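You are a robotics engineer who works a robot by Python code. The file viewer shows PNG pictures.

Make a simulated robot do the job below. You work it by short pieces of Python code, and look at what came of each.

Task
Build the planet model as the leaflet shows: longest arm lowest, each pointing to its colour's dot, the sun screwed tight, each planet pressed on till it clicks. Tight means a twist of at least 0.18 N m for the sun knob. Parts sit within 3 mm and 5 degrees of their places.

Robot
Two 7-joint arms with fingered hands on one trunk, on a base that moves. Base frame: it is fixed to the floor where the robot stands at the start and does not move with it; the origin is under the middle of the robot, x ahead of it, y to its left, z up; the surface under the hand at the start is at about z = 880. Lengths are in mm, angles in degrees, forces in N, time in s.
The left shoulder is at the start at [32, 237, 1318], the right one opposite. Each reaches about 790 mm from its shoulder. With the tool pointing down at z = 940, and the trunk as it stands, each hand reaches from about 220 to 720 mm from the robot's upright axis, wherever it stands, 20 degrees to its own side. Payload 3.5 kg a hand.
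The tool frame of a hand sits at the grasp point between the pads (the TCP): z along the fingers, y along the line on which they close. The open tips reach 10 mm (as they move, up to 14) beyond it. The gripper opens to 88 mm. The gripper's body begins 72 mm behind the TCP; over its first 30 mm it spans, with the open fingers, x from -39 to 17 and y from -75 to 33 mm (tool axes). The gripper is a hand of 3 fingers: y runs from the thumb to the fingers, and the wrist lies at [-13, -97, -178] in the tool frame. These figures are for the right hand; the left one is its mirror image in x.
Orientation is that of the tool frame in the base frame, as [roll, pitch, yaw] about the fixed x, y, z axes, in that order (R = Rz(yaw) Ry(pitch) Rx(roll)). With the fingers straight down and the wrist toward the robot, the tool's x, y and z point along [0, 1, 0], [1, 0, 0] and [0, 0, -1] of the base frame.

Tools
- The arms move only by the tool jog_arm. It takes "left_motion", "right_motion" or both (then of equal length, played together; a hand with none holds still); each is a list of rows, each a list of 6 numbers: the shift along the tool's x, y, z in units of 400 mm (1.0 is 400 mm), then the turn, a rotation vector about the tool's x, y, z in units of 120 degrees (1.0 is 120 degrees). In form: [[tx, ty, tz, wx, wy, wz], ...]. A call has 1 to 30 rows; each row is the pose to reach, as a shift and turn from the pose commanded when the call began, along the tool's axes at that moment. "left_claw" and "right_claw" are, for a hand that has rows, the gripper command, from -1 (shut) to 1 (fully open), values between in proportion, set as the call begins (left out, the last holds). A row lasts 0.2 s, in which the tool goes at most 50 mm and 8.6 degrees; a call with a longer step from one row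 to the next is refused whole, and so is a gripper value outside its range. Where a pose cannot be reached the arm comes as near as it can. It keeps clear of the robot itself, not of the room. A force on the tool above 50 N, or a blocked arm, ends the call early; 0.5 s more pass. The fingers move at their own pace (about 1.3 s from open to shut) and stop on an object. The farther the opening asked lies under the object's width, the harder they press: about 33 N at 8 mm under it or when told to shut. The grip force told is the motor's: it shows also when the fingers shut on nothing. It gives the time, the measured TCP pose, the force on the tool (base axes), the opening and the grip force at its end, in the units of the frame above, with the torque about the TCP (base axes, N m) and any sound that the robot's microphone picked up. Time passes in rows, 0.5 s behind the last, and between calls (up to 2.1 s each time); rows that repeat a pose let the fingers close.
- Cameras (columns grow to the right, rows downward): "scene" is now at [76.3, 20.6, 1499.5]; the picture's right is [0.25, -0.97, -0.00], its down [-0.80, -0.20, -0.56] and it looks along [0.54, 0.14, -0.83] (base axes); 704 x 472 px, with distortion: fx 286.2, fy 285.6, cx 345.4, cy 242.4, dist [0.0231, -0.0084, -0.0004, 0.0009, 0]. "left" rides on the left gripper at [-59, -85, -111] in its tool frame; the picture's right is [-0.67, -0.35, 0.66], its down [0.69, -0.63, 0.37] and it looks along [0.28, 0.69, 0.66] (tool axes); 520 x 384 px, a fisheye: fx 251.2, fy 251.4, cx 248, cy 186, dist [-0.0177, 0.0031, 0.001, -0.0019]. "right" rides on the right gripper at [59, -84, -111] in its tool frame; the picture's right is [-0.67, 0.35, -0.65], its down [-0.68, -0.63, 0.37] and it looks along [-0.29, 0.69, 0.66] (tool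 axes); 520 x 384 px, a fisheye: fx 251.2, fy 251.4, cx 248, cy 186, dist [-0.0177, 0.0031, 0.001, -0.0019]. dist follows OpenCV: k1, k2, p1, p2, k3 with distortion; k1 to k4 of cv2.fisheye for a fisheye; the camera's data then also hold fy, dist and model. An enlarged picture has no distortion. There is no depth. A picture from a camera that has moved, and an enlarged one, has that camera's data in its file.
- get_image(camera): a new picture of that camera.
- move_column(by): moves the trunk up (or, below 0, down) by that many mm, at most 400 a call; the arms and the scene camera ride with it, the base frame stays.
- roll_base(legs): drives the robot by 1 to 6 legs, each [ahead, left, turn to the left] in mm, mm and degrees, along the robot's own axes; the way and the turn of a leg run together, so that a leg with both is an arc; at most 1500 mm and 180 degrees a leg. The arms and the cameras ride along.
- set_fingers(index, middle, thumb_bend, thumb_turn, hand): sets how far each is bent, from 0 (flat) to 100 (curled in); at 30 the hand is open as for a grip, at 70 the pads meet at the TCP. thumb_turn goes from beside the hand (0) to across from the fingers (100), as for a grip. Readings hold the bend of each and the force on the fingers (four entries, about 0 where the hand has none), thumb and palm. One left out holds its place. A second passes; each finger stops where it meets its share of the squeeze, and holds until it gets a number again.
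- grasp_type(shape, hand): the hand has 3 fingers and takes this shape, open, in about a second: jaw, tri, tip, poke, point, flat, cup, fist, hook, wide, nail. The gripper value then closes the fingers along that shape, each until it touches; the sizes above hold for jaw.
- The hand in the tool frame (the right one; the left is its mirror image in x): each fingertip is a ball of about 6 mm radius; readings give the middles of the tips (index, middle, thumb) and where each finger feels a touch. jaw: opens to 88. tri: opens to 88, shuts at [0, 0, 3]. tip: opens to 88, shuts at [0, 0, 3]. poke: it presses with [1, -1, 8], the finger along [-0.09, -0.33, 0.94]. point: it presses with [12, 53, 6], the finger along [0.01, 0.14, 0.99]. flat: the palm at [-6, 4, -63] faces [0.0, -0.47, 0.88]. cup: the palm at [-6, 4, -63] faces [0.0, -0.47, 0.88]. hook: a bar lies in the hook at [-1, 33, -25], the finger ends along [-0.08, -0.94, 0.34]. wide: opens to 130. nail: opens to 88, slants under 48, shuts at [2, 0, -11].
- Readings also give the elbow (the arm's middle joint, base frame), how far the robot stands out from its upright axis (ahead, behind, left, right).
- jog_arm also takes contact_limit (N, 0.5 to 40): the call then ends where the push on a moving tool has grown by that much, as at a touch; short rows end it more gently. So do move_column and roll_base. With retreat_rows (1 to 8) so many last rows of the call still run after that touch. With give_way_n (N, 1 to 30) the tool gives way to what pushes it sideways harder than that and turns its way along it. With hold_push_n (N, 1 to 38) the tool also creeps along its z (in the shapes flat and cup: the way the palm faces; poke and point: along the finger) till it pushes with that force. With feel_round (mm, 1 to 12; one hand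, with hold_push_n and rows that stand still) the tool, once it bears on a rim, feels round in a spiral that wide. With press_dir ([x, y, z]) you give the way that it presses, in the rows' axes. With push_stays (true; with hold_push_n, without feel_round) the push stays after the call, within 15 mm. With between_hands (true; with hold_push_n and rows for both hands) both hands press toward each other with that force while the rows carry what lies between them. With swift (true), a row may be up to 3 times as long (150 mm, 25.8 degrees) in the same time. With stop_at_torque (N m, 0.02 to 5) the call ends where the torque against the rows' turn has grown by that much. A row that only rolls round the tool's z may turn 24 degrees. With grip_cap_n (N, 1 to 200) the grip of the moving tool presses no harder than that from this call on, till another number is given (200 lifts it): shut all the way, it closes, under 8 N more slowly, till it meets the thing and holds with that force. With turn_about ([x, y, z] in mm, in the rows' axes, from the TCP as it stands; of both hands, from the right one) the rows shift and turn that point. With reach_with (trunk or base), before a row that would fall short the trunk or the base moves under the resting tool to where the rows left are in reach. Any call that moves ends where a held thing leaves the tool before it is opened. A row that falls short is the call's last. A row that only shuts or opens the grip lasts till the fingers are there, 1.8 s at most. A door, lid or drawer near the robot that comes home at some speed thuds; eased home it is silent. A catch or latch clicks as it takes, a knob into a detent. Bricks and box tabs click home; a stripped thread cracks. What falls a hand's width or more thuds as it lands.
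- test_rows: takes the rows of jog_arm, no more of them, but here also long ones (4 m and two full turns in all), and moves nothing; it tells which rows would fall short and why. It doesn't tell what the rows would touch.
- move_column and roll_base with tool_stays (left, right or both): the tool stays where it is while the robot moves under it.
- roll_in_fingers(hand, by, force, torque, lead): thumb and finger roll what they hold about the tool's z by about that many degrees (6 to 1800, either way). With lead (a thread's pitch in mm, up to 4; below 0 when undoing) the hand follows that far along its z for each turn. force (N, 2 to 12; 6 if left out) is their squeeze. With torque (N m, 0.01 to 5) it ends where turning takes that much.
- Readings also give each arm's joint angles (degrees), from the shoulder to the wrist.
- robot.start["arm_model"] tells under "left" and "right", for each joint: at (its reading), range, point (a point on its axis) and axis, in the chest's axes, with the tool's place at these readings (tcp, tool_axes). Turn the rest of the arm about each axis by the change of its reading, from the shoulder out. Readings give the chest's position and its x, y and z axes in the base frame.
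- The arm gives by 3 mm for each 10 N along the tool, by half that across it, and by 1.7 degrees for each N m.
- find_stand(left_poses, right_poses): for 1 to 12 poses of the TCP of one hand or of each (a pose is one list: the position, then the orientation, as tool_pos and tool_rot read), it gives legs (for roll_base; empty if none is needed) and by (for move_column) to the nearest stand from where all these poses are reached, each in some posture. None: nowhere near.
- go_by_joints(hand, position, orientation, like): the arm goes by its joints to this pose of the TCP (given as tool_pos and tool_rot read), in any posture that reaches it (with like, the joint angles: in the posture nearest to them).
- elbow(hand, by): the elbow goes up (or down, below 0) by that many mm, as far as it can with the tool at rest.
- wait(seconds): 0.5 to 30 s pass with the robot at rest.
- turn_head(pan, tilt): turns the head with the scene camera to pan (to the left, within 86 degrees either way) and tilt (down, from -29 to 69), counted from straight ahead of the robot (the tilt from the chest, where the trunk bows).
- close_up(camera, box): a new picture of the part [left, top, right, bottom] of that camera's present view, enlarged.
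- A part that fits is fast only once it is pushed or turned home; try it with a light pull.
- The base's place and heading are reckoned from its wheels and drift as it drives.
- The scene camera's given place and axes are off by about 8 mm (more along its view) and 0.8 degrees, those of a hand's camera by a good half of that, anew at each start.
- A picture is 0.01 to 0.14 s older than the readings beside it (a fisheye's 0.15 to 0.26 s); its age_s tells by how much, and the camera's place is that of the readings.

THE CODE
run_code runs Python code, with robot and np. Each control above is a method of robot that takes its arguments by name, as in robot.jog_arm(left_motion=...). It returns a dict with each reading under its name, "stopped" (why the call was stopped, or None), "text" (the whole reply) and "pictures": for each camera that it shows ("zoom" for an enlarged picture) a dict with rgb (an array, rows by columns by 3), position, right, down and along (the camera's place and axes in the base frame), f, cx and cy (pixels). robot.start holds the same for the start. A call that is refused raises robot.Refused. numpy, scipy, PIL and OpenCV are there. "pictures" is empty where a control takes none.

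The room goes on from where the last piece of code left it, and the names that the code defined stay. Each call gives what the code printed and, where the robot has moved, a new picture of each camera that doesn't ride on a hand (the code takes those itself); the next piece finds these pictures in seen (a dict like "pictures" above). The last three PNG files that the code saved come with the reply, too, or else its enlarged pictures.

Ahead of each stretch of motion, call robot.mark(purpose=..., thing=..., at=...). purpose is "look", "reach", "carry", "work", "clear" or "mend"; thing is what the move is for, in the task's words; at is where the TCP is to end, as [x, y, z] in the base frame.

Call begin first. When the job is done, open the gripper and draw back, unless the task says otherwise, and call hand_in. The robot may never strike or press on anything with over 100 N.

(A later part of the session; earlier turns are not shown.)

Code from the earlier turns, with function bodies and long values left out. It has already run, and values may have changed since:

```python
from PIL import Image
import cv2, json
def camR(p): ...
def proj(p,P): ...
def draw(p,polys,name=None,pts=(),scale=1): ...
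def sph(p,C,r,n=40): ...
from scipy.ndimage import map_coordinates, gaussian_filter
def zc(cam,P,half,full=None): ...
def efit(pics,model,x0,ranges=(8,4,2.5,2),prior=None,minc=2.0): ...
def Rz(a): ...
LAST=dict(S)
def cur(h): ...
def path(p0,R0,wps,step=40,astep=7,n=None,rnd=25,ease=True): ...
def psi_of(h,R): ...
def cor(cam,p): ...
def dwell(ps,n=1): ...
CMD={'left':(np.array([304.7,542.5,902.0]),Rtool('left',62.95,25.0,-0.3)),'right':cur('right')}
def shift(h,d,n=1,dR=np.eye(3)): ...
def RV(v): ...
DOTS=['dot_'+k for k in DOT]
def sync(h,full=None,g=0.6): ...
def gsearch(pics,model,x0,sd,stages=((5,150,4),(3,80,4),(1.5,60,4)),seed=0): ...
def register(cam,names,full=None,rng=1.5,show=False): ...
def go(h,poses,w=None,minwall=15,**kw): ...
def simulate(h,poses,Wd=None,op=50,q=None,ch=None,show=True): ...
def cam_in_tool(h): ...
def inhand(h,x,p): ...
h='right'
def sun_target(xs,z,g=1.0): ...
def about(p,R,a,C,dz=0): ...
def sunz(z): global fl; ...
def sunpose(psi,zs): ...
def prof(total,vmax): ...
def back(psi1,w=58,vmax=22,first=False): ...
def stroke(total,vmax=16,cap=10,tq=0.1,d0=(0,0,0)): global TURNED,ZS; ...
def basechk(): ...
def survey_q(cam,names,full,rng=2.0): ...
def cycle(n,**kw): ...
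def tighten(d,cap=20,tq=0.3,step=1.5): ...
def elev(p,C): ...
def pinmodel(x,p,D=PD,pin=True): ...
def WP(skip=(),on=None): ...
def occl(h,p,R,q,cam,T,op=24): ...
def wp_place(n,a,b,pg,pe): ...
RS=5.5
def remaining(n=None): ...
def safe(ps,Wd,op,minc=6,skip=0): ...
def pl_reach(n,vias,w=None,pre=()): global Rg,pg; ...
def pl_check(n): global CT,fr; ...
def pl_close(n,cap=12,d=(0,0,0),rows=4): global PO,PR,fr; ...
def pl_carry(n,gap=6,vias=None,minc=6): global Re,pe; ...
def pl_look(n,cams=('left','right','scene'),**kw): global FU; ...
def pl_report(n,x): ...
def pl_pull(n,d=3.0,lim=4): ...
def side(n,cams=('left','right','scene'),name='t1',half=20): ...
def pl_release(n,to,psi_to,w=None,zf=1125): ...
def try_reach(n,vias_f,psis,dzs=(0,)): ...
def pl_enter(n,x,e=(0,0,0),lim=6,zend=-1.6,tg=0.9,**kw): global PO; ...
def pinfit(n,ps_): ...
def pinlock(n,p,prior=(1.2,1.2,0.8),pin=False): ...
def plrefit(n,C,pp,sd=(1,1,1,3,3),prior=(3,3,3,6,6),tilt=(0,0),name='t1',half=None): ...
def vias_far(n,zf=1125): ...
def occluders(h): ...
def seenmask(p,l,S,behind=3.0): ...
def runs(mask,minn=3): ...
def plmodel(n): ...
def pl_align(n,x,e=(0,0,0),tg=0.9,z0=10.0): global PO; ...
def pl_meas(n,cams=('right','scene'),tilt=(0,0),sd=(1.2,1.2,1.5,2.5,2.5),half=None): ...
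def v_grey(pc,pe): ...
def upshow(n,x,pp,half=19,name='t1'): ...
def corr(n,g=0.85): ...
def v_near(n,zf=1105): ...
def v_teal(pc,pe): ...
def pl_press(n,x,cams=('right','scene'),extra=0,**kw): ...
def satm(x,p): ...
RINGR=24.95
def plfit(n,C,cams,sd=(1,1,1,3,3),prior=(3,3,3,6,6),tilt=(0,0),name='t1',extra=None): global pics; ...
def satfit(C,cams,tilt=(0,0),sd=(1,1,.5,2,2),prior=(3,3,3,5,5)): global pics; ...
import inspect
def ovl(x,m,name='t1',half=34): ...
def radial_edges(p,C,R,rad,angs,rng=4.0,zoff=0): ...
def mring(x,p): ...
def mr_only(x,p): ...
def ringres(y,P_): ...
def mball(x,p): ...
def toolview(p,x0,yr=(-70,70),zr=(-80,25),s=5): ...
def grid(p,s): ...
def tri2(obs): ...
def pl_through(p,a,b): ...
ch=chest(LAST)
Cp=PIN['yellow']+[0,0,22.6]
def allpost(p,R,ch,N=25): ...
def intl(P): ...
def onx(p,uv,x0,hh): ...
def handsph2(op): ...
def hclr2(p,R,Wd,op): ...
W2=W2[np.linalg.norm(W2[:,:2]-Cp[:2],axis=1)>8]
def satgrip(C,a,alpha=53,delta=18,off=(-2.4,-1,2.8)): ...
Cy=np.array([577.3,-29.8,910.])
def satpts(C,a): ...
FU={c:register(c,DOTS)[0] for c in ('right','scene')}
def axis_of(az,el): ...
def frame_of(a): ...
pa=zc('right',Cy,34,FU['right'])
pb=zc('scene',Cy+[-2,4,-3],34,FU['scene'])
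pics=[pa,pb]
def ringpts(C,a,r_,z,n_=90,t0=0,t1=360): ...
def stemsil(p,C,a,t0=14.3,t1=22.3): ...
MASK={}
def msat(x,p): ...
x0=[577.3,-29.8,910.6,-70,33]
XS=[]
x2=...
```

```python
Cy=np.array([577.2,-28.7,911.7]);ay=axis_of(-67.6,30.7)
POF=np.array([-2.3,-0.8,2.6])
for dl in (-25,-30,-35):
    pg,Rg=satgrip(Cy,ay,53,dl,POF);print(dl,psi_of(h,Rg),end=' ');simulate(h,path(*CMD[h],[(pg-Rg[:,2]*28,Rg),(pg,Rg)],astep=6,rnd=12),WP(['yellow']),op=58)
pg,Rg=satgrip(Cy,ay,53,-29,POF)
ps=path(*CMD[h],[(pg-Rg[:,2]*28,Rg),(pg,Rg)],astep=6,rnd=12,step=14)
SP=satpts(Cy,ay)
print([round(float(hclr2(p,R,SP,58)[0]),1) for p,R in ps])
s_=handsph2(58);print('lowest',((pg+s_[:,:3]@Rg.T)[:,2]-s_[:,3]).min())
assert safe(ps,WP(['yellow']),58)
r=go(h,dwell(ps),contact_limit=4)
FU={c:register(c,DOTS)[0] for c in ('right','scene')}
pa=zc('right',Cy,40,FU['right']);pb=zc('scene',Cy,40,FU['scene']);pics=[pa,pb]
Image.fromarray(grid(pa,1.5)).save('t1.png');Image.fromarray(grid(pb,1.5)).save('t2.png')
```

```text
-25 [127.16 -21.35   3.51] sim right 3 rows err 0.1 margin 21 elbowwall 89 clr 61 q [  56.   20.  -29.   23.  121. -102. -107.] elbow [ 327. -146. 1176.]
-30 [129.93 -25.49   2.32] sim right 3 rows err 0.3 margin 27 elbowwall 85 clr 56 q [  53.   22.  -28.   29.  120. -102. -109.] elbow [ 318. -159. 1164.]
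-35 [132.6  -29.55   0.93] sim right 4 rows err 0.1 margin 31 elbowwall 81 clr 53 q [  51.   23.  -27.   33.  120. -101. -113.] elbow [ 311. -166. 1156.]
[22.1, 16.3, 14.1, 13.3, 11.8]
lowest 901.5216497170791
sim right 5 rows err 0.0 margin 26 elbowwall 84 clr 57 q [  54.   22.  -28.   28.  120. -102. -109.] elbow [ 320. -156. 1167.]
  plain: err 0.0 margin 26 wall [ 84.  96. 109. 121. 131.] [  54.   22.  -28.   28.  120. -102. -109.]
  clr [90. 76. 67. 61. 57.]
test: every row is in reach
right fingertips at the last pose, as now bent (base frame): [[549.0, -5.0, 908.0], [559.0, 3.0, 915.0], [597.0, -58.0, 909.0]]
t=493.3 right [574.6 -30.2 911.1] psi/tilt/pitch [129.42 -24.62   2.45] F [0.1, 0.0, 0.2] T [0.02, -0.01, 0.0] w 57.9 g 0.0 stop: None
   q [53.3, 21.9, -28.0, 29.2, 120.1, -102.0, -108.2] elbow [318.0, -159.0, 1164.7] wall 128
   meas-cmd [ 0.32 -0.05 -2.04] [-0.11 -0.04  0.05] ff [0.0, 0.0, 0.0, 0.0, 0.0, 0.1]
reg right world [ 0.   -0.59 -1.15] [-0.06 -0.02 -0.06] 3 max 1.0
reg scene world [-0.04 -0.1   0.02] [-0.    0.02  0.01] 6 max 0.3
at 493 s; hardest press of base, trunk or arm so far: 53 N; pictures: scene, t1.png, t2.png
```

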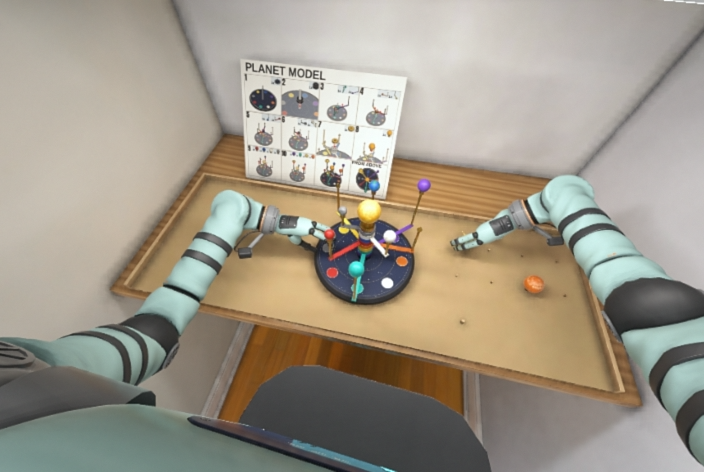

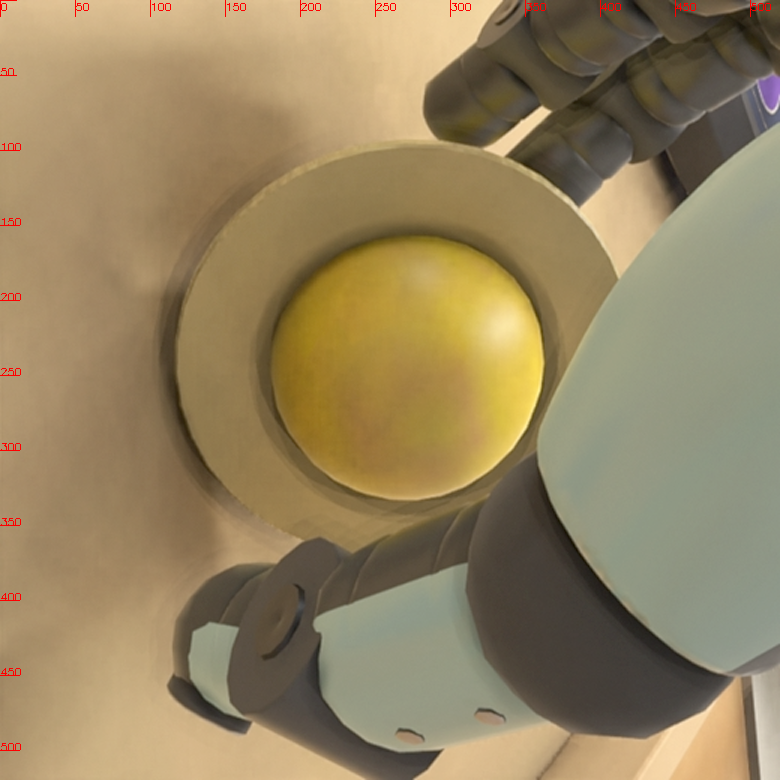

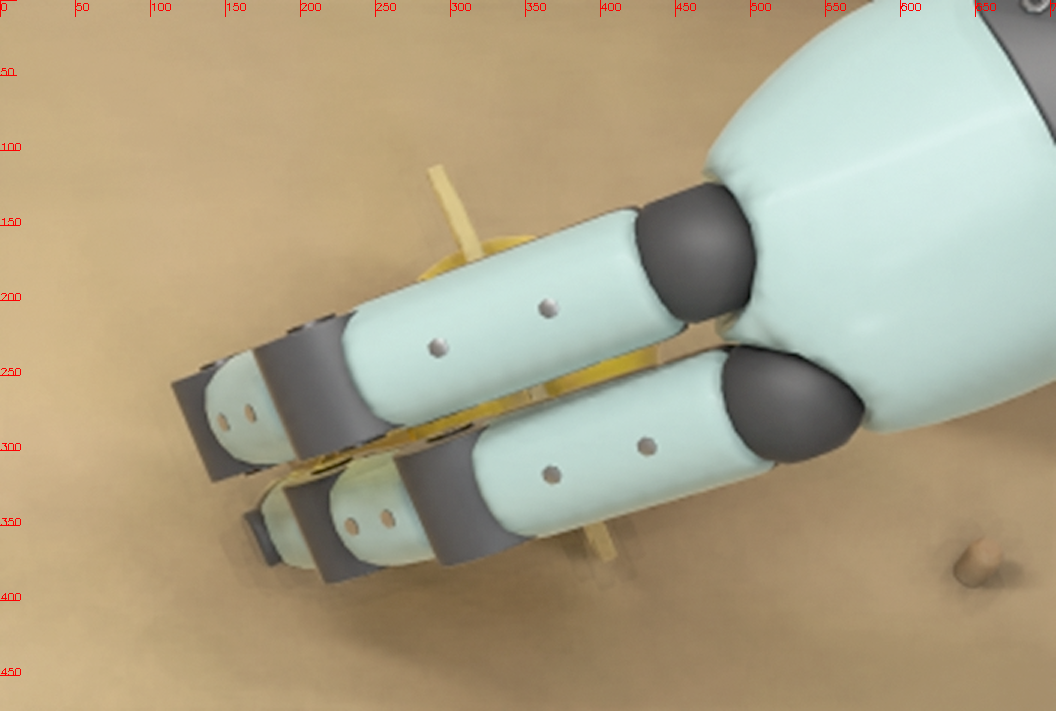

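```python
sync('right',FU['right'],0.5)
def okcol(p,uv):
    """True where the picture near uv shows no hand (neither teal nor dark grey)"""
    im=gaussian_filter(p['rgb'].astype(float),(2,2,0));bad=((im[...,1]>im[...,0]+3)|((im[...,0]-im[...,2]<22)&(im.max(2)<130)))
    bad=cv2.dilate(bad.astype(np.uint8),np.ones((13,13),np.uint8));u=np.clip(uv.round().astype(int),0,[im.shape[1]-1,im.shape[0]-1]);return bad[u[:,1],u[:,0]]==0
def satright(p,C,a,RRg=25.2,rb=14.95,sd=(1,1,1,2,2)):
    F0=frame_of(a);M={}
    def m(x,p):
        C=np.array(x[:3]);a_=F0@RV([x[3],x[4],0])[:,2];R_=F0@RV([x[3],x[4],0]);t=np.radians(np.linspace(0,360,120))[:,None]
        cc=np.cos(t)*R_[:,0]+np.sin(t)*R_[:,1]
        cand=[C+a_*0.75+RRg*cc,sph(p,C,rb,90),C+a_*0.75+rb*cc]
        if not M:
            v=p['position']-C;v/=np.linalg.norm(v);M[0]=[]
            for i,l in enumerate(cand):
                ok=okcol(p,proj(p,l))&[(np.ones(len(l),bool)),(l-C)@a_>1.2,(l-C)@v>1.5][i];M[0]+=[(i,k) for k in runs(ok)]
        return [cand[i][k] for i,k in M[0]]
    m([*C,0,0],p);x,s_=max([gsearch([p],m,[*C,0,0],sd,seed=k) for k in range(2)],key=lambda a:a[1]);x2,e=efit([p],m,x,ranges=(3,2),prior=(5,5,5,8,8))
    a2=F0@RV([x2[3],x2[4],0])[:,2];Rc=camR(p);pt,Rt=cam_in_tool('right');ct=pt+Rt@Rc.T@(x2[:3]-p['position']);at=Rt@Rc.T@a2
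    print('C',x2[:3],'axis',a2.round(3),'e %.2f'%e,'| tool',ct,at.round(3),'alpha %.1f'%np.degrees(np.arccos(-at[2])));return x2,m,a2,ct,at
for RRg,rb in ((24.95,14.8),(25.2,14.95),(25.35,15.0)): x2,m,a2,ct,at=satright(pa,Cy,ay,RRg,rb)
pics=[pa];ovl(x2,m,half=32)
pc,Rc=CMD[h];print('by record',Rc.T@(Cy-pc),'by tool reading',cur(h)[1].T@(Cy-cur(h)[0]))
```

```text
sync right cam [-0.28 -0.41 -1.95] tool [ 0.32 -0.05 -2.04] rot [-0.08 -0.08  0.01]
C [577.05 -28.37 912.23] axis [ 0.33 -0.79  0.51] e 0.25 | tool [-3.68 -0.15  0.66] [-0.01 -0.8  -0.6 ] alpha 53.3
C [577.29 -27.11 911.51] axis [ 0.33 -0.79  0.51] e 0.26 | tool [-4.26  0.64  1.75] [-0.01 -0.8  -0.6 ] alpha 53.3
C [577.41 -26.53 911.21] axis [ 0.34 -0.79  0.51] e 0.26 | tool [-4.54  1.01  2.24] [-0.01 -0.8  -0.6 ] alpha 53.4
by record [-2.79 -0.66  1.74] by tool reading [-2.95 -0.47  0.67]
at 493 s; hardest press of base, trunk or arm so far: 53 N; pictures: t1.png
```

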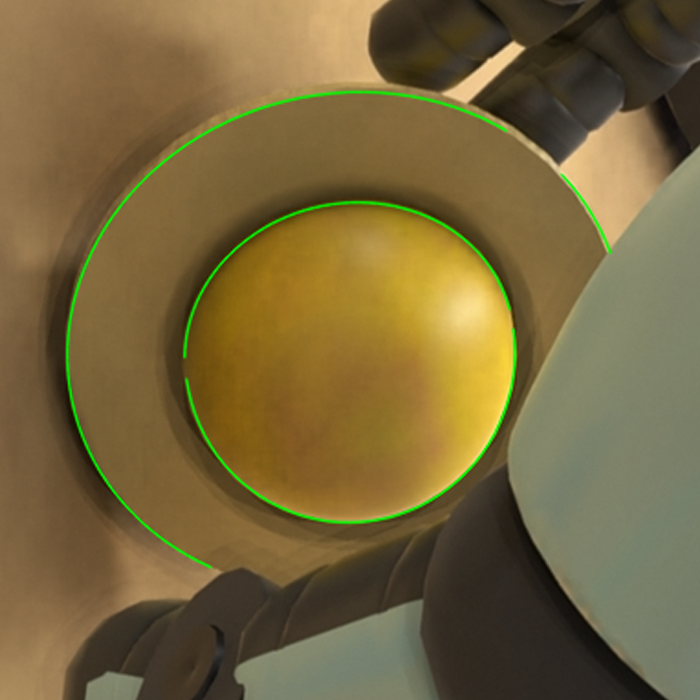

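```python
pc,Rc=CMD[h];d=Rc@np.array([-1.0,0.4,-1.5])
r=go(h,dwell(shift(h,d,2)),w=38)
r=go(h,dwell(shift(h,[0,0,0]),6),w=0,grip_cap_n=6);print(r[h+'_fingertips'],r.get(h+'_touch'),r.get(h+'_mean force'))
FU={c:register(c,DOTS)[0] for c in ('right','scene')}
pa=zc('right',Cy,40,FU['right']);pb=zc('scene',Cy,40,FU['scene'])
x2,m,a2,ct,at=satright(pa,Cy,ay,24.95,14.8,sd=(1.5,1.5,1.5,4,4));pics=[pa];ovl(x2,m,half=40);Image.fromarray(grid(pb,1.2)).save('t2.png')
```

```text
t=494.7 right [573.4 -30.3 915.5] psi/tilt/pitch [129.47 -24.73   2.54] F [-0.1, 1.1, 0.2] T [0.03, 0.01, 0.08] w 38.7 g 0.0 stop: None
   q [52.4, 22.5, -28.1, 31.7, 120.1, -102.2, -106.7] elbow [314.0, -161.3, 1163.3] wall 126
   meas-cmd [-0.89 -0.46  1.56] [ 0.06 -0.02  0.08] ff [0.0, 0.1, 0.0, 0.1, 0.0, 0.0]
t=496.9 right [574.5 -30.3 914.7] psi/tilt/pitch [129.57 -24.73   2.54] F [0.5, -0.4, -0.2] T [-0.04, 0.02, 0.01] w 20.6 g 4.5 stop: None
   q [52.6, 22.5, -28.0, 31.5, 120.2, -102.2, -106.7] elbow [312.1, -164.9, 1163.3] wall 123
   meas-cmd [ 0.21 -0.46  0.76] [ 0.06 -0.02  0.18] ff [1.8, 1.7, 0.0, 0.0, 2.9, 0.0]
[[5.2, 14.7, 3.8], [-8.9, 16.9, 2.8], [-0.4, -17.5, 3.1]] [[3.4, 12.0, 4.0], [-7.6, 12.7, 4.5], [-0.1, -13.2, 4.8]] [-0.12, -0.07, 0.35]
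reg right world [-0.31 -0.59 -1.48] [0.   0.05 0.08] 4 max 0.5
reg scene world [-0.07 -0.13  0.01] [-0.01  0.02  0.  ] 6 max 0.3
C [579.01 -24.46 910.31] axis [ 0.63 -0.48  0.6 ] e 0.35 | tool [-5.42  0.23  6.18] [-0.43 -0.75 -0.51] alpha 59.7
at 497 s; hardest press of base, trunk or arm so far: 53 N; pictures: scene, t1.png, t2.png
```

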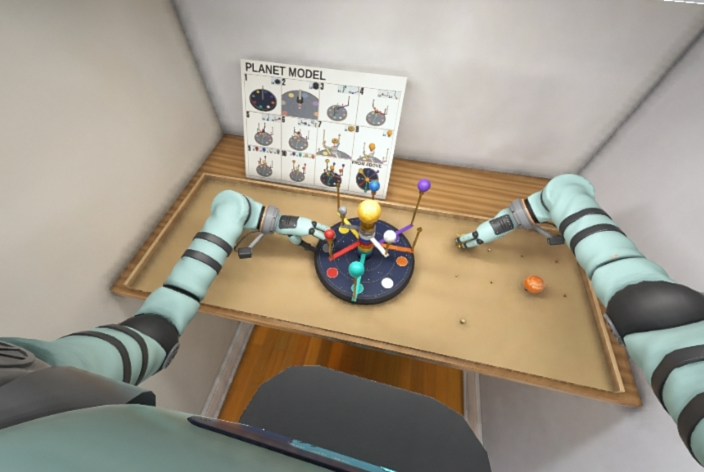

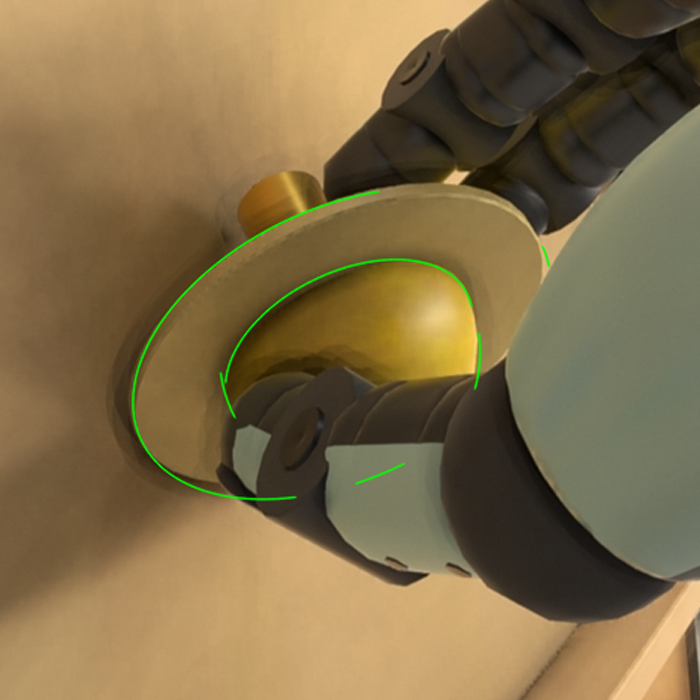

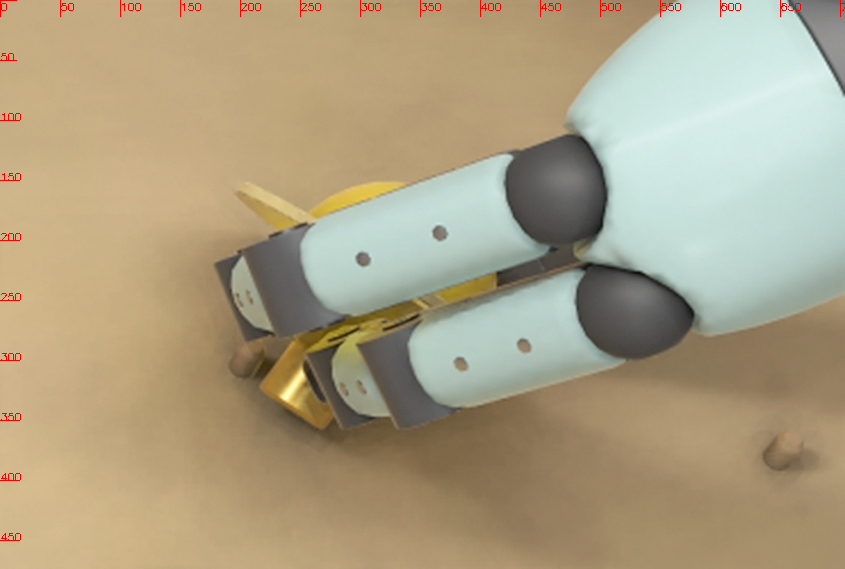

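```python
pa=zc('right',np.array([578,-25,909.]),34,FU['right'])
C_,a_=np.array([578.5,-25.5,909.5]),np.array([0.65,-0.42,0.63]);a_/=np.linalg.norm(a_)
for k in range(3):
    x2,m,a_,ct,at=satright(pa,C_,a_,24.95,14.8,sd=(1.5,1.5,1.5,4,4) if k==0 else (.7,.7,.7,2,2));C_=x2[:3]
pics=[pa,pb]
ims=[draw(pa,m(x2,pa)+stemsil(pa,C_,a_)+[ringpts(C_,a_,RS,-22.6,36)],scale=1.4),draw(pb,[sph(pb,C_,14.8,72),ringpts(C_,a_,24.95,0.75),ringpts(C_,a_,RS,-22.6,36)]+stemsil(pb,C_,a_),scale=1.3)]
Image.fromarray(ims[0]).save('t1.png');Image.fromarray(ims[1]).save('t2.png')
print('el',np.degrees(np.arcsin(a_[2])),'az',np.degrees(np.arctan2(a_[1],a_[0])))
```

```text
C [577.64 -25.22 910.08] axis [ 0.68 -0.41  0.61] e 0.31 | tool [-3.92  0.5   5.76] [-0.51 -0.72 -0.48] alpha 61.4
C [577.9  -24.65 909.71] axis [ 0.67 -0.42  0.61] e 0.26 | tool [-4.27  0.77  6.34] [-0.5  -0.72 -0.48] alpha 61.3
C [577.83 -24.81 909.79] axis [ 0.67 -0.42  0.61] e 0.25 | tool [-4.17  0.69  6.2 ] [-0.5  -0.72 -0.48] alpha 61.4
el 37.64588814609944 az -31.849773085348108
at 497 s; hardest press of base, trunk or arm so far: 53 N; pictures: t1.png, t2.png
```

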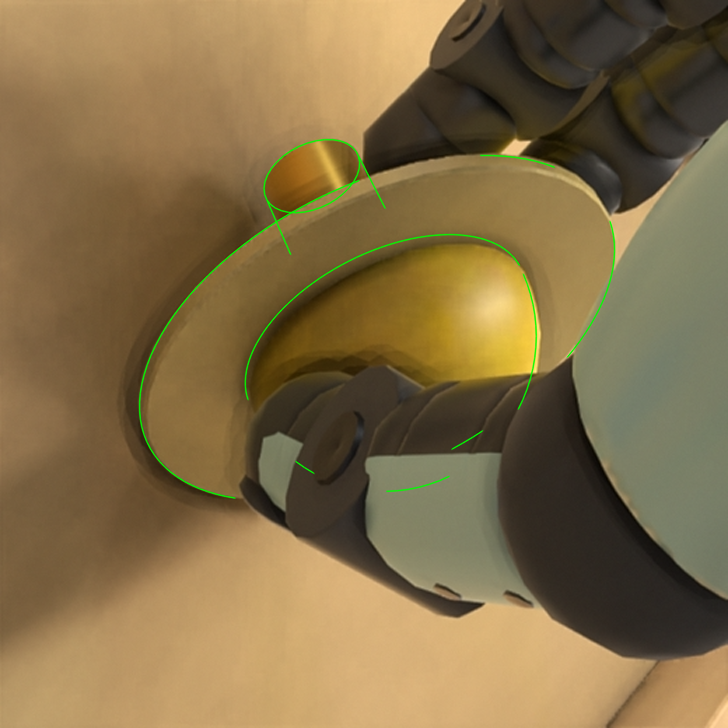

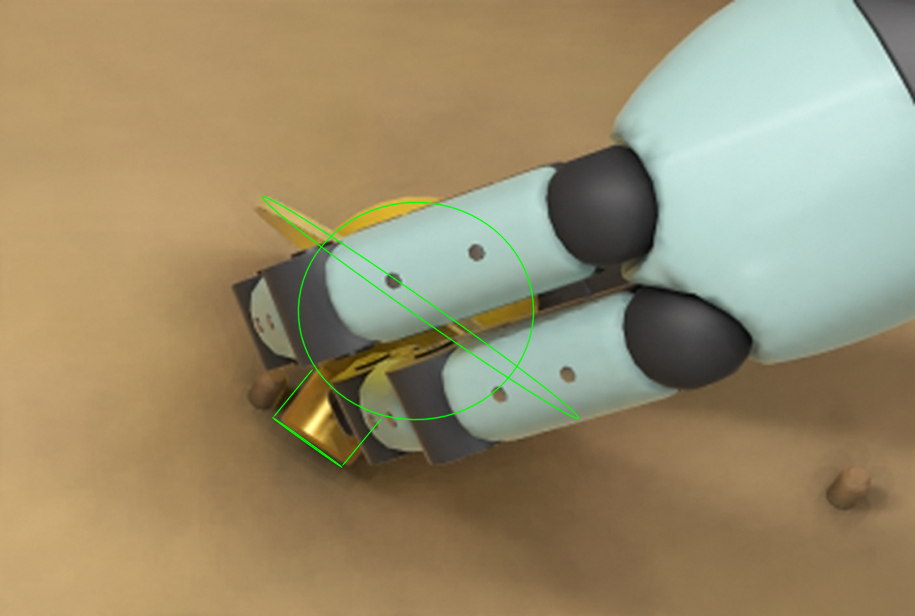

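```python
def t2w(p,P):
    Rc=camR(p);pt,Rt=cam_in_tool('right');return np.array(p['position'])+(np.array(P,float)-pt)@Rt@Rc.T
im=draw(pa,[sph(pa,t2w(pa,t),6.5,40) for t in LAST['right_fingertips']]+[sph(pa,C_,14.8,72)],pts=[t2w(pa,t) for t in LAST['right_touch']],scale=1.5)
im2=draw(pb,[sph(pb,t2w(pa,t),6.5,40) for t in LAST['right_fingertips']],pts=[t2w(pa,t) for t in LAST['right_touch']],scale=1.2)
Image.fromarray((255*(im/255.)**0.7).astype(np.uint8)).save('t1.png');Image.fromarray(im2).save('t2.png')
def Rplace(at,az):
    """tool orientation that stands the in-hand axis upright, with the tool's -z heading az"""
    at=at/np.linalg.norm(at);u=np.array([0,0,-1.]);u=u-at*(u@at);u/=np.linalg.norm(u);Ft=np.stack([u,np.cross(at,u),at],1);return Rz(az)@Ft.T
for az in range(135,276,15):
    R_=Rplace(at,az);p_=Cp-R_@ct;on=[v for v in allpost(p_,R_,ch,16) if v[4][5]<0]
    print(az,hclr2(p_,R_,W2,22),('margin %.0f fore %.0f wall %.0f'%on[0][1:4],on[0][4].round()) if on else '')
```

```text
135 (np.float64(48.62298365005428), array([  9.,  27., -54.,  10.]), array([ 457.,  332., 1006.,   22.])) ('margin 5 fore 113 wall 378', array([ 87., -18., -70.,  33.,  69., -91., -11.]))
150 (np.float64(41.82735883745397), array([  9.,  27., -54.,  10.]), array([ 457.,  332., 1006.,   22.])) ('margin 16 fore 107 wall 325', array([ 83.,  -7., -73.,  54.,  68., -89., -18.]))
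165 (np.float64(37.40161509330268), array([  9.,  26., -61.,  10.]), array([ 473.,  257., 1058.,    9.])) ('margin 25 fore 102 wall 287', array([ 87.,   2., -82.,  66.,  73., -76., -29.]))
180 (np.float64(19.194123874794577), array([  9.,  26., -61.,  10.]), array([ 473.,  257., 1058.,    9.])) ('margin 24 fore 86 wall 262', array([ 66.,   1., -56.,  72.,  59., -86., -57.]))
195 (np.float64(3.3185825230716492), array([ 10.,  25., -69.,  10.]), array([ 473.,  257., 1058.,    9.])) ('margin 35 fore 83 wall 224', array([ 78.,  12., -74.,  75.,  76., -64., -70.]))
210 (np.float64(1.4622569001187227), array([  9.,  26., -61.,  10.]), array([ 473.,  257., 1058.,    9.])) ('margin 40 fore 82 wall 217', array([ 89.,  17., -90.,  74.,  98., -44., -97.]))
225 (np.float64(3.532285205109595), array([ 10.,  25., -69.,  10.]), array([ 474.,  205., 1068.,   23.])) ('margin 35 fore 87 wall 212', array([  70.,   12.,  -59.,   67.,   96.,  -72., -121.]))
240 (np.float64(6.672315333121489), array([ -4.,  10., -82.,  19.]), array([ 474.,  205., 1068.,   23.])) ('margin 29 fore 98 wall 228', array([  70.,    9.,  -54.,   57.,  108.,  -81., -143.]))
255 (np.float64(3.9777631433080476), array([  9.,  26., -61.,  10.]), array([ 552.,  209., 1061.,   12.])) ('margin 12 fore 102 wall 278', array([  71.,   -3.,  -31.,   39.,  103., -102., -160.]))
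270 (np.float64(-8.97341215382695), array([  9.,  26., -61.,  10.]), array([ 552.,  209., 1061.,   12.]))
at 497 s; hardest press of base, trunk or arm so far: 53 N; pictures: t1.png, t2.png
```

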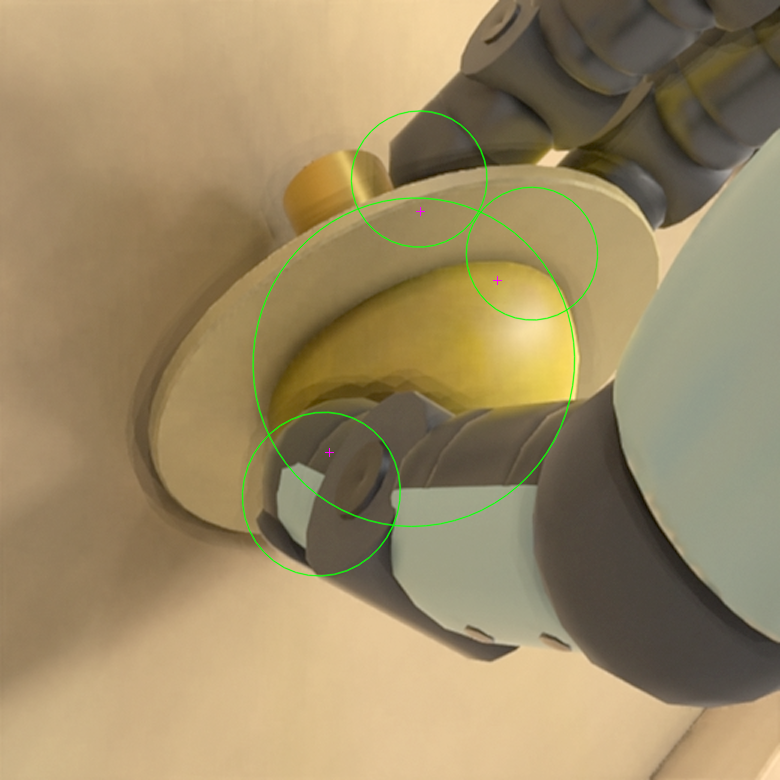

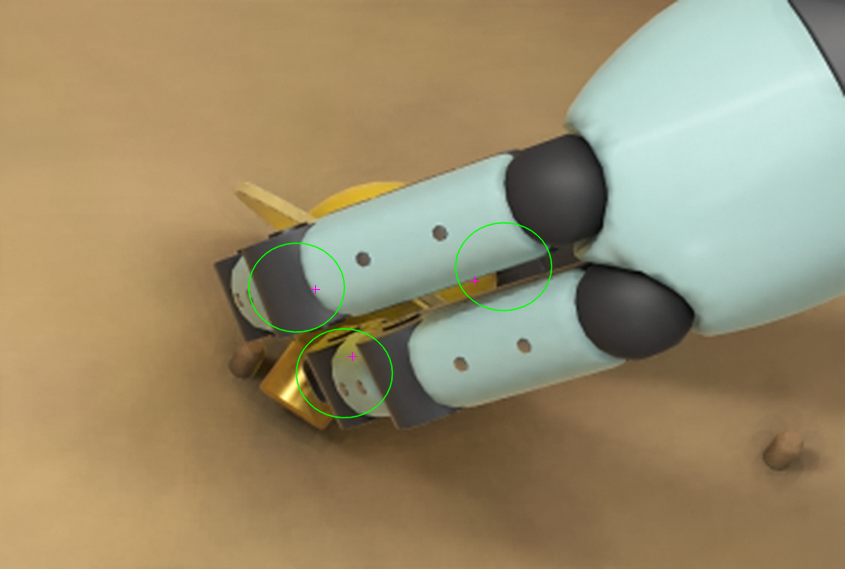

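```python
for x0 in (12,13,14): print(x0,'DIP',onx(pa,np.array([500,22])/1.5,x0,'right').round(1))
print('thumb IP',onx(pa,np.array([365,477])/1.5,6.8,'right').round(1))
def segd(P,a,b):
    a=np.array(a,float);b=np.array(b,float);t=np.clip((P-a)@(b-a)/((b-a)@(b-a)),0,1);return np.linalg.norm(P-(a+t[:,None]*(b-a)),axis=1)
def room(c,a,yi=14.7,ym=16.9):
    a=np.array(a)/np.linalg.norm(a);Rg_=np.vstack([ringpts(np.array(c),a,r_,z,180) for r_ in (18,21,24.95) for z in (-.75,.75)]);St=np.array([np.array(c)-a*t for t in np.linspace(13,22.6,20)]);o=[]
    for x,x2,y in ((5.2,7,yi),(-8.9,-11,ym)):
        T_=[x,y,3.3];Dp=[(x+x2)/2,y+5.5,-13];Pp=[x2,y+14,-30]
        o.append([min(segd(Rg_,T_,Dp).min()-6,segd(Rg_,Dp,Pp).min()-7),segd(St,T_,Dp).min()-6-5.5])
    return np.round(o,1).tolist()
print('now',room([-3.2,0.2,6.2],at))
for dz in (1,2,3,4): print(dz,room([-3,0,6.2-dz],at,16.5,17.5))
for al in (45,50,53,57,60,65):
    print(al,[room([-2.4,-0.5,z],[0,-np.sin(np.radians(al)),-np.cos(np.radians(al))],16.5,17) for z in (2.5,4)])
```

```text
12 DIP [ 12.   22.5 -11. ]
13 DIP [ 13.   20.1 -13.3]
14 DIP [ 14.   17.7 -15.6]
thumb IP [  6.8 -25.5 -16.8]
now [[2.5, -0.9], [-2.0, 5.4]]
1 [[4.3, -0.8], [-1.1, 5.4]]
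2 [[4.6, -1.6], [-1.1, 5.0]]
3 [[4.9, -2.4], [-1.2, 4.5]]
4 [[5.3, -3.3], [-1.2, 4.2]]
45 [[[-1.7, 2.3], [-1.4, 2.0]], [[-1.7, 3.2], [-1.4, 3.0]]]
50 [[[0.1, 1.3], [0.4, 1.0]], [[-0.3, 2.3], [0.1, 2.0]]]
53 [[[1.2, 0.7], [1.6, 0.3]], [[0.8, 1.7], [1.2, 1.4]]]
57 [[[2.8, -0.0], [3.2, -0.5]], [[2.3, 0.9], [2.7, 0.5]]]
60 [[[4.0, -0.6], [4.5, -1.1]], [[3.5, 0.4], [3.9, -0.1]]]
65 [[[6.1, -1.5], [6.6, -2.2]], [[5.5, -0.6], [6.0, -1.2]]]
at 497 s; hardest press of base, trunk or arm so far: 53 N; pictures: none, as the robot has not moved
```

```python
sync('right',FU['right'],0.5)
pc,Rc=CMD[h]
r=go(h,dwell(shift(h,[0,0,-2.2],3),1),contact_limit=5);print(r[h+'_fingertips'],r.get(h+'_touch'),r.get(h+'_mean force'))
if not r['stopped'] or 'left the tool' not in r['stopped']:
    r=go(h,dwell(shift(h,[0,0,0]),5),w=0,grip_cap_n=10);print(r[h+'_fingertips'],r.get(h+'_touch'),r.get(h+'_mean force'))
FU={c:register(c,DOTS)[0] for c in ('right','scene')}
pa=zc('right',C_,34,FU['right'])
for k in range(2):
    x2,m,a_,ct,at=satright(pa,C_,a_,24.95,14.8,sd=(1.5,1.5,1.5,4,4) if k==0 else (.7,.7,.7,2,2));C_=x2[:3]
Image.fromarray(draw(pa,m(x2,pa)+stemsil(pa,C_,a_)+[ringpts(C_,a_,RS,-22.6,36)],scale=1.4)).save('t1.png')
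```

```text
sync right cam [-0.97  0.33 -0.28] tool [ 0.21 -0.46  0.76] rot [0.06 0.03 0.09]
t=498.2 right [575.  -30.5 913.7] psi/tilt/pitch [129.47 -24.73   2.54] F [-0.9, -0.5, 1.8] T [-0.01, 0.0, -0.03] w 20.2 g 6.4 stop: None
   q [52.8, 22.2, -28.0, 30.6, 120.1, -102.1, -107.2] elbow [316.2, -163.0, 1162.7] wall 125
   meas-cmd [ 0.93 -0.65  1.87] [ 0.03 -0.04  0.04] ff [2.6, 2.8, 0.0, 0.1, 5.1, 0.1]
[[5.2, 14.7, 3.8], [-10.1, 16.2, 3.2], [-0.4, -17.5, 3.1]] [[2.8, 12.0, 3.4], [-7.3, 12.9, 3.8], [-0.7, -13.3, 4.5]] None
t=499.5 right [575.1 -30.6 913.6] psi/tilt/pitch [129.27 -24.73   2.54] F [0.0, -0.7, 2.1] T [-0.02, -0.02, 0.0] w 20.6 g 9.8 stop: None
   q [52.8, 22.3, -28.0, 30.7, 120.0, -102.1, -107.2] elbow [316.2, -163.0, 1162.7] wall 125
   meas-cmd [ 1.03 -0.75  1.77] [ 0.03 -0.04 -0.16] ff [4.6, 3.8, 0.0, 0.0, 8.1, 0.1]
[[5.2, 14.7, 3.8], [-8.7, 16.8, 3.0], [0.3, -16.0, 1.8]] [[2.1, 12.4, 3.8], [-8.3, 13.1, 3.9], [0.2, -13.3, 3.3]] [-0.84, -0.39, 1.87]
reg right world [-1.05 -0.7  -1.16] [-0.02  0.05  0.11] 4 max 0.8
reg scene world [-0.04 -0.12  0.02] [-0.01  0.02  0.01] 6 max 0.2
C [577.67 -24.74 909.57] axis [ 0.65 -0.42  0.63] e 0.30 | tool [-4.21  0.84  5.24] [-0.49 -0.71 -0.5 ] alpha 59.7
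C [577.88 -24.41 909.38] axis [ 0.65 -0.43  0.62] e 0.24 | tool [-4.47  0.95  5.57] [-0.48 -0.72 -0.5 ] alpha 59.7
at 500 s; hardest press of base, trunk or arm so far: 53 N; pictures: scene, t1.png
```

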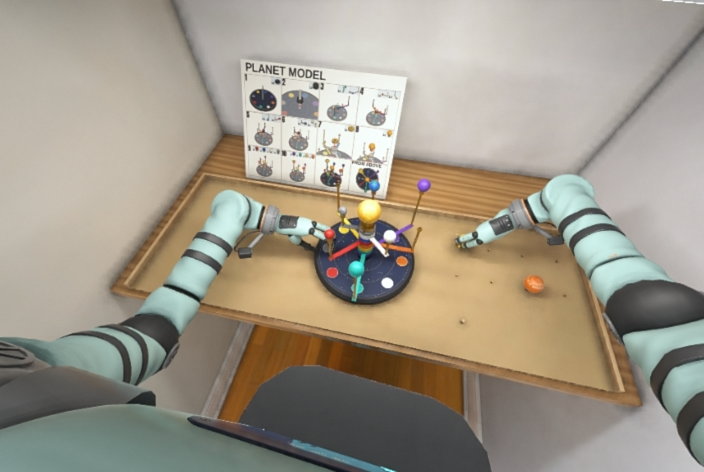

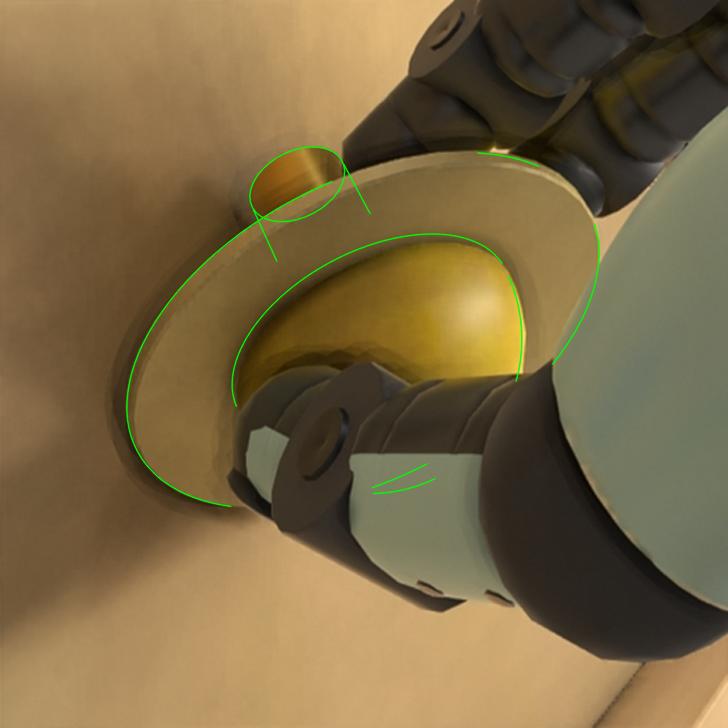

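```python
pc,Rc=CMD[h]
robot.mark(purpose='carry',thing='yellow planet',at=[552.,292.,1068.])
r=go(h,dwell([(pc+[0,0,d],Rc) for d in (3,8,15,21)],3));print(r[h+'_fingertips'],r.get(h+'_touch'),r.get(h+'_mean force'))
FU={c:register(c,DOTS)[0] for c in ('right','scene')};sync('right',FU['right'],0.5)
def sat_inhand(name='t1',sd=(1.2,1.2,1.2,3,3)):
    global pa,ct,at,C_,a_
    pf=cor('right',FU['right']);C_=t2w(pf,ct);a_=t2w(pf,ct+at)-C_
    pa=zc('right',C_,34,FU['right'])
    for k in range(2):
        x2,m,a_,ct,at=satright(pa,C_,a_,24.95,14.8,sd=sd if k==0 else (.6,.6,.6,1.5,1.5));C_=x2[:3]
    Image.fromarray(draw(pa,m(x2,pa)+stemsil(pa,C_,a_)+[ringpts(C_,a_,RS,-22.6,36)],scale=1.4)).save(name+'.png')
sat_inhand()
```

```text
t=501.0 right [574.5 -29.1 934.6] psi/tilt/pitch [129.37 -24.73   2.54] F [-0.6, -0.2, 0.2] T [-0.02, -0.03, 0.02] w 19.9 g 7.3 stop: None
   q [51.1, 24.7, -27.9, 38.8, 121.3, -103.8, -101.0] elbow [308.4, -174.3, 1162.5] wall 114
   meas-cmd [0.43 0.75 1.77] [ 0.03 -0.04 -0.06] ff [3.3, 2.7, 0.1, 0.0, 5.1, 0.1]
[[5.2, 14.7, 3.8], [-8.7, 16.8, 3.0], [-0.5, -16.7, 2.4]] [[3.3, 10.9, 3.6], [-6.9, 12.9, 3.0], [0.3, -13.7, 4.2]] [-0.02, 0.28, -0.03]
reg right world [-0.16 -0.58 -0.73] [-0.11 -0.06  0.09] 4 max 0.7
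reg scene world [-0.1  -0.14  0.02] [-0.01  0.02  0.01] 6 max 0.5
sync right cam [-1.43  1.47  0.06] tool [0.43 0.75 1.77] rot [ 0.02  0.02 -0.07]
C [577.52 -23.02 928.97] axis [ 0.69 -0.4   0.6 ] e 0.38 | tool [-4.93  0.85  6.59] [-0.52 -0.72 -0.46] alpha 62.5
C [576.95 -23.66 929.31] axis [ 0.66 -0.42  0.62] e 0.30 | tool [-4.31  0.72  5.92] [-0.49 -0.72 -0.49] alpha 60.7
at 501 s; hardest press of base, trunk or arm so far: 53 N; pictures: scene, t1.png
```

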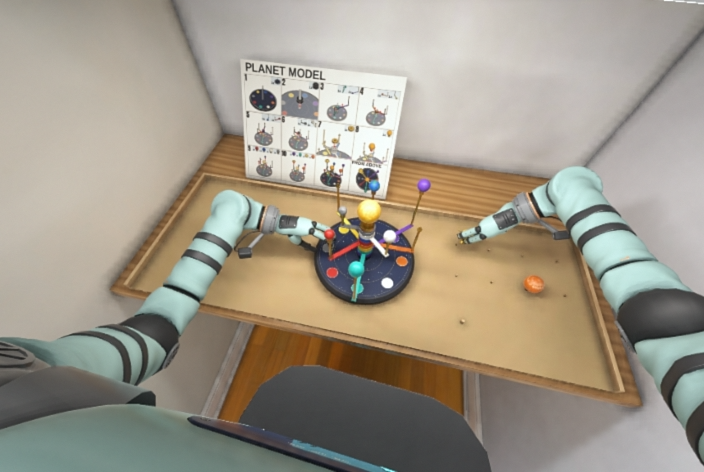

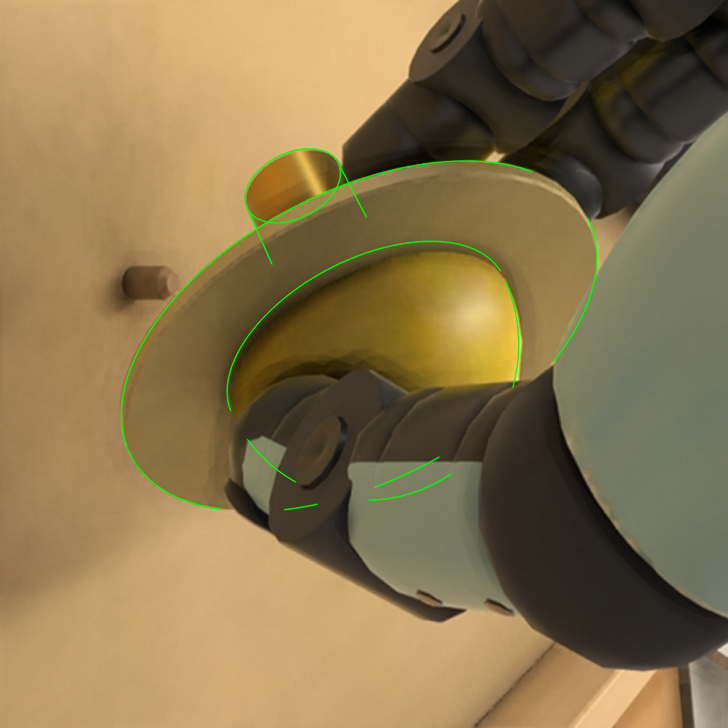

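```python
def satmodel(F0,occ,RRg=24.95,rb=14.8,colmask=True):
    M={}
    def m(x,p):
        C=np.array(x[:3]);R_=F0@RV([x[3],x[4],0]);a=R_[:,2];t=np.radians(np.linspace(0,360,120))[:,None];cc=np.cos(t)*R_[:,0]+np.sin(t)*R_[:,1]
        cand=[C+a*0.75+RRg*cc,C-a*0.75+RRg*cc,sph(p,C,rb,90),C+a*0.75+rb*cc,C-a*22.4+(RS-0.05)*cc[::3]]+stemsil(p,C,a,14.5,22.2)
        if id(p) not in M:
            v=p['position']-C;v/=np.linalg.norm(v);vh=v-a*(v@a);vh/=np.linalg.norm(vh);M[id(p)]=[];up=v@a>0
            def pastring(l):
                d=l-p['position'];tt=((C-p['position'])@a)/(d@a);return (np.linalg.norm(p['position']+tt[:,None]*d-C,axis=1)>RRg+2)|(tt>1)|(tt<0)
            for i,l in enumerate(cand):
                ok=seenmask(p,l,occ)
                if colmask: ok&=okcol(p,proj(p,l))
                if i==0: ok&=seenmask(p,l,np.array([[*C,rb+0.5]]),0)
                if i==1: ok&=(l-C)@vh>8
                if i==2: ok&=(l-C)@a>1.5
                if i==3: ok&=(l-C)@vh>3
                if i==4: ok&=pastring(l)&((l-(C-a*22.4))@vh>-0.5)
                if i>4: ok&=pastring(l)
                M[id(p)]+=[(i,k) for k in runs(ok)]
        return [cand[i][k] for i,k in M[id(p)]]
    return m
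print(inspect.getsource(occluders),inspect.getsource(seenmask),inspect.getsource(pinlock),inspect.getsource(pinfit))
def handocc(p):
    s=handsph2(20);s[:,3]-=1.0;s=s[np.linalg.norm(s[:,:3]-[59,-84,-111],axis=1)>45];return np.hstack([t2w(p,s[:,:3]),s[:,3:]])
F0=frame_of(a_);m=satmodel(F0,handocc(pa));m([*C_,0,0],pa)
for k in range(3):
    x,s_=gsearch([pa],m,[*C_,0,0],(.8,.8,.8,2,2),seed=k);x2,e=efit([pa],m,x,ranges=(3,2),prior=(5,5,5,8,8));a2=F0@RV([x2[3],x2[4],0])[:,2]
    c_,R_=inhand(h,[*x2[:3],0,0,0],pa);print(s_,x2,e,'tool',c_,(R_@a2).round(3))
Image.fromarray(draw(pa,m(x2,pa),scale=1.4)).save('t1.png')
pb=zc('scene',C_,36,FU['scene']);Image.fromarray(draw(pb,[ringpts(x2[:3],a2,24.95,0),ringpts(x2[:3],a2,RS,-22.6,36)]+stemsil(pb,x2[:3],a2),scale=1.2)).save('t2.png')
```

```text
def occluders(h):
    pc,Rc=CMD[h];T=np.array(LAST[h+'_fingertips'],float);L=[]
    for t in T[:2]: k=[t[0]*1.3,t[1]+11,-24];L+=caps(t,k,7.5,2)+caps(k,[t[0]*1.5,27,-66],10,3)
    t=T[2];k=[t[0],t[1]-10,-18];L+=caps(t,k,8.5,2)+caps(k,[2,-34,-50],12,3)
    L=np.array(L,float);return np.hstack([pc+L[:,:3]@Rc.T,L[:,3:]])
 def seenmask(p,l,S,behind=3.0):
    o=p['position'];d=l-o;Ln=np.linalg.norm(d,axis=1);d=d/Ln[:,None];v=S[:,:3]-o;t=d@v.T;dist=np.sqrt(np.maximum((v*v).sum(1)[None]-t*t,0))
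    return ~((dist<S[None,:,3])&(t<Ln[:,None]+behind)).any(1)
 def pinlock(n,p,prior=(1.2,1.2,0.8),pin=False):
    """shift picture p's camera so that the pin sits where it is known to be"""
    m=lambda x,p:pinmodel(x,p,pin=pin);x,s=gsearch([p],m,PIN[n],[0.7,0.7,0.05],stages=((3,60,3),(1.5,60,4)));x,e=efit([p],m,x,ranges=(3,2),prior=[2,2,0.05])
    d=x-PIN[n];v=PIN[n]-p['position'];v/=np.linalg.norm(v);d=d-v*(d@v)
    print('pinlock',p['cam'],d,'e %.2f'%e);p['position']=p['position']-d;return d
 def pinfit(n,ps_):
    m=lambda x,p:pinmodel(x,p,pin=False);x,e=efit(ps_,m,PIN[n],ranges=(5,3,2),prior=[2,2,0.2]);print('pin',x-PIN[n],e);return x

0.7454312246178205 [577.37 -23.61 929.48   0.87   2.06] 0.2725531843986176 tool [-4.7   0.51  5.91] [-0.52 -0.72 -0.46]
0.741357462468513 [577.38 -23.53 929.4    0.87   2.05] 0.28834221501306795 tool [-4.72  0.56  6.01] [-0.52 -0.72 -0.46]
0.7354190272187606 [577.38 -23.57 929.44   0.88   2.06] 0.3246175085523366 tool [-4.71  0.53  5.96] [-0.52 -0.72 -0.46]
at 501 s; hardest press of base, trunk or arm so far: 53 N; pictures: t1.png, t2.png
```

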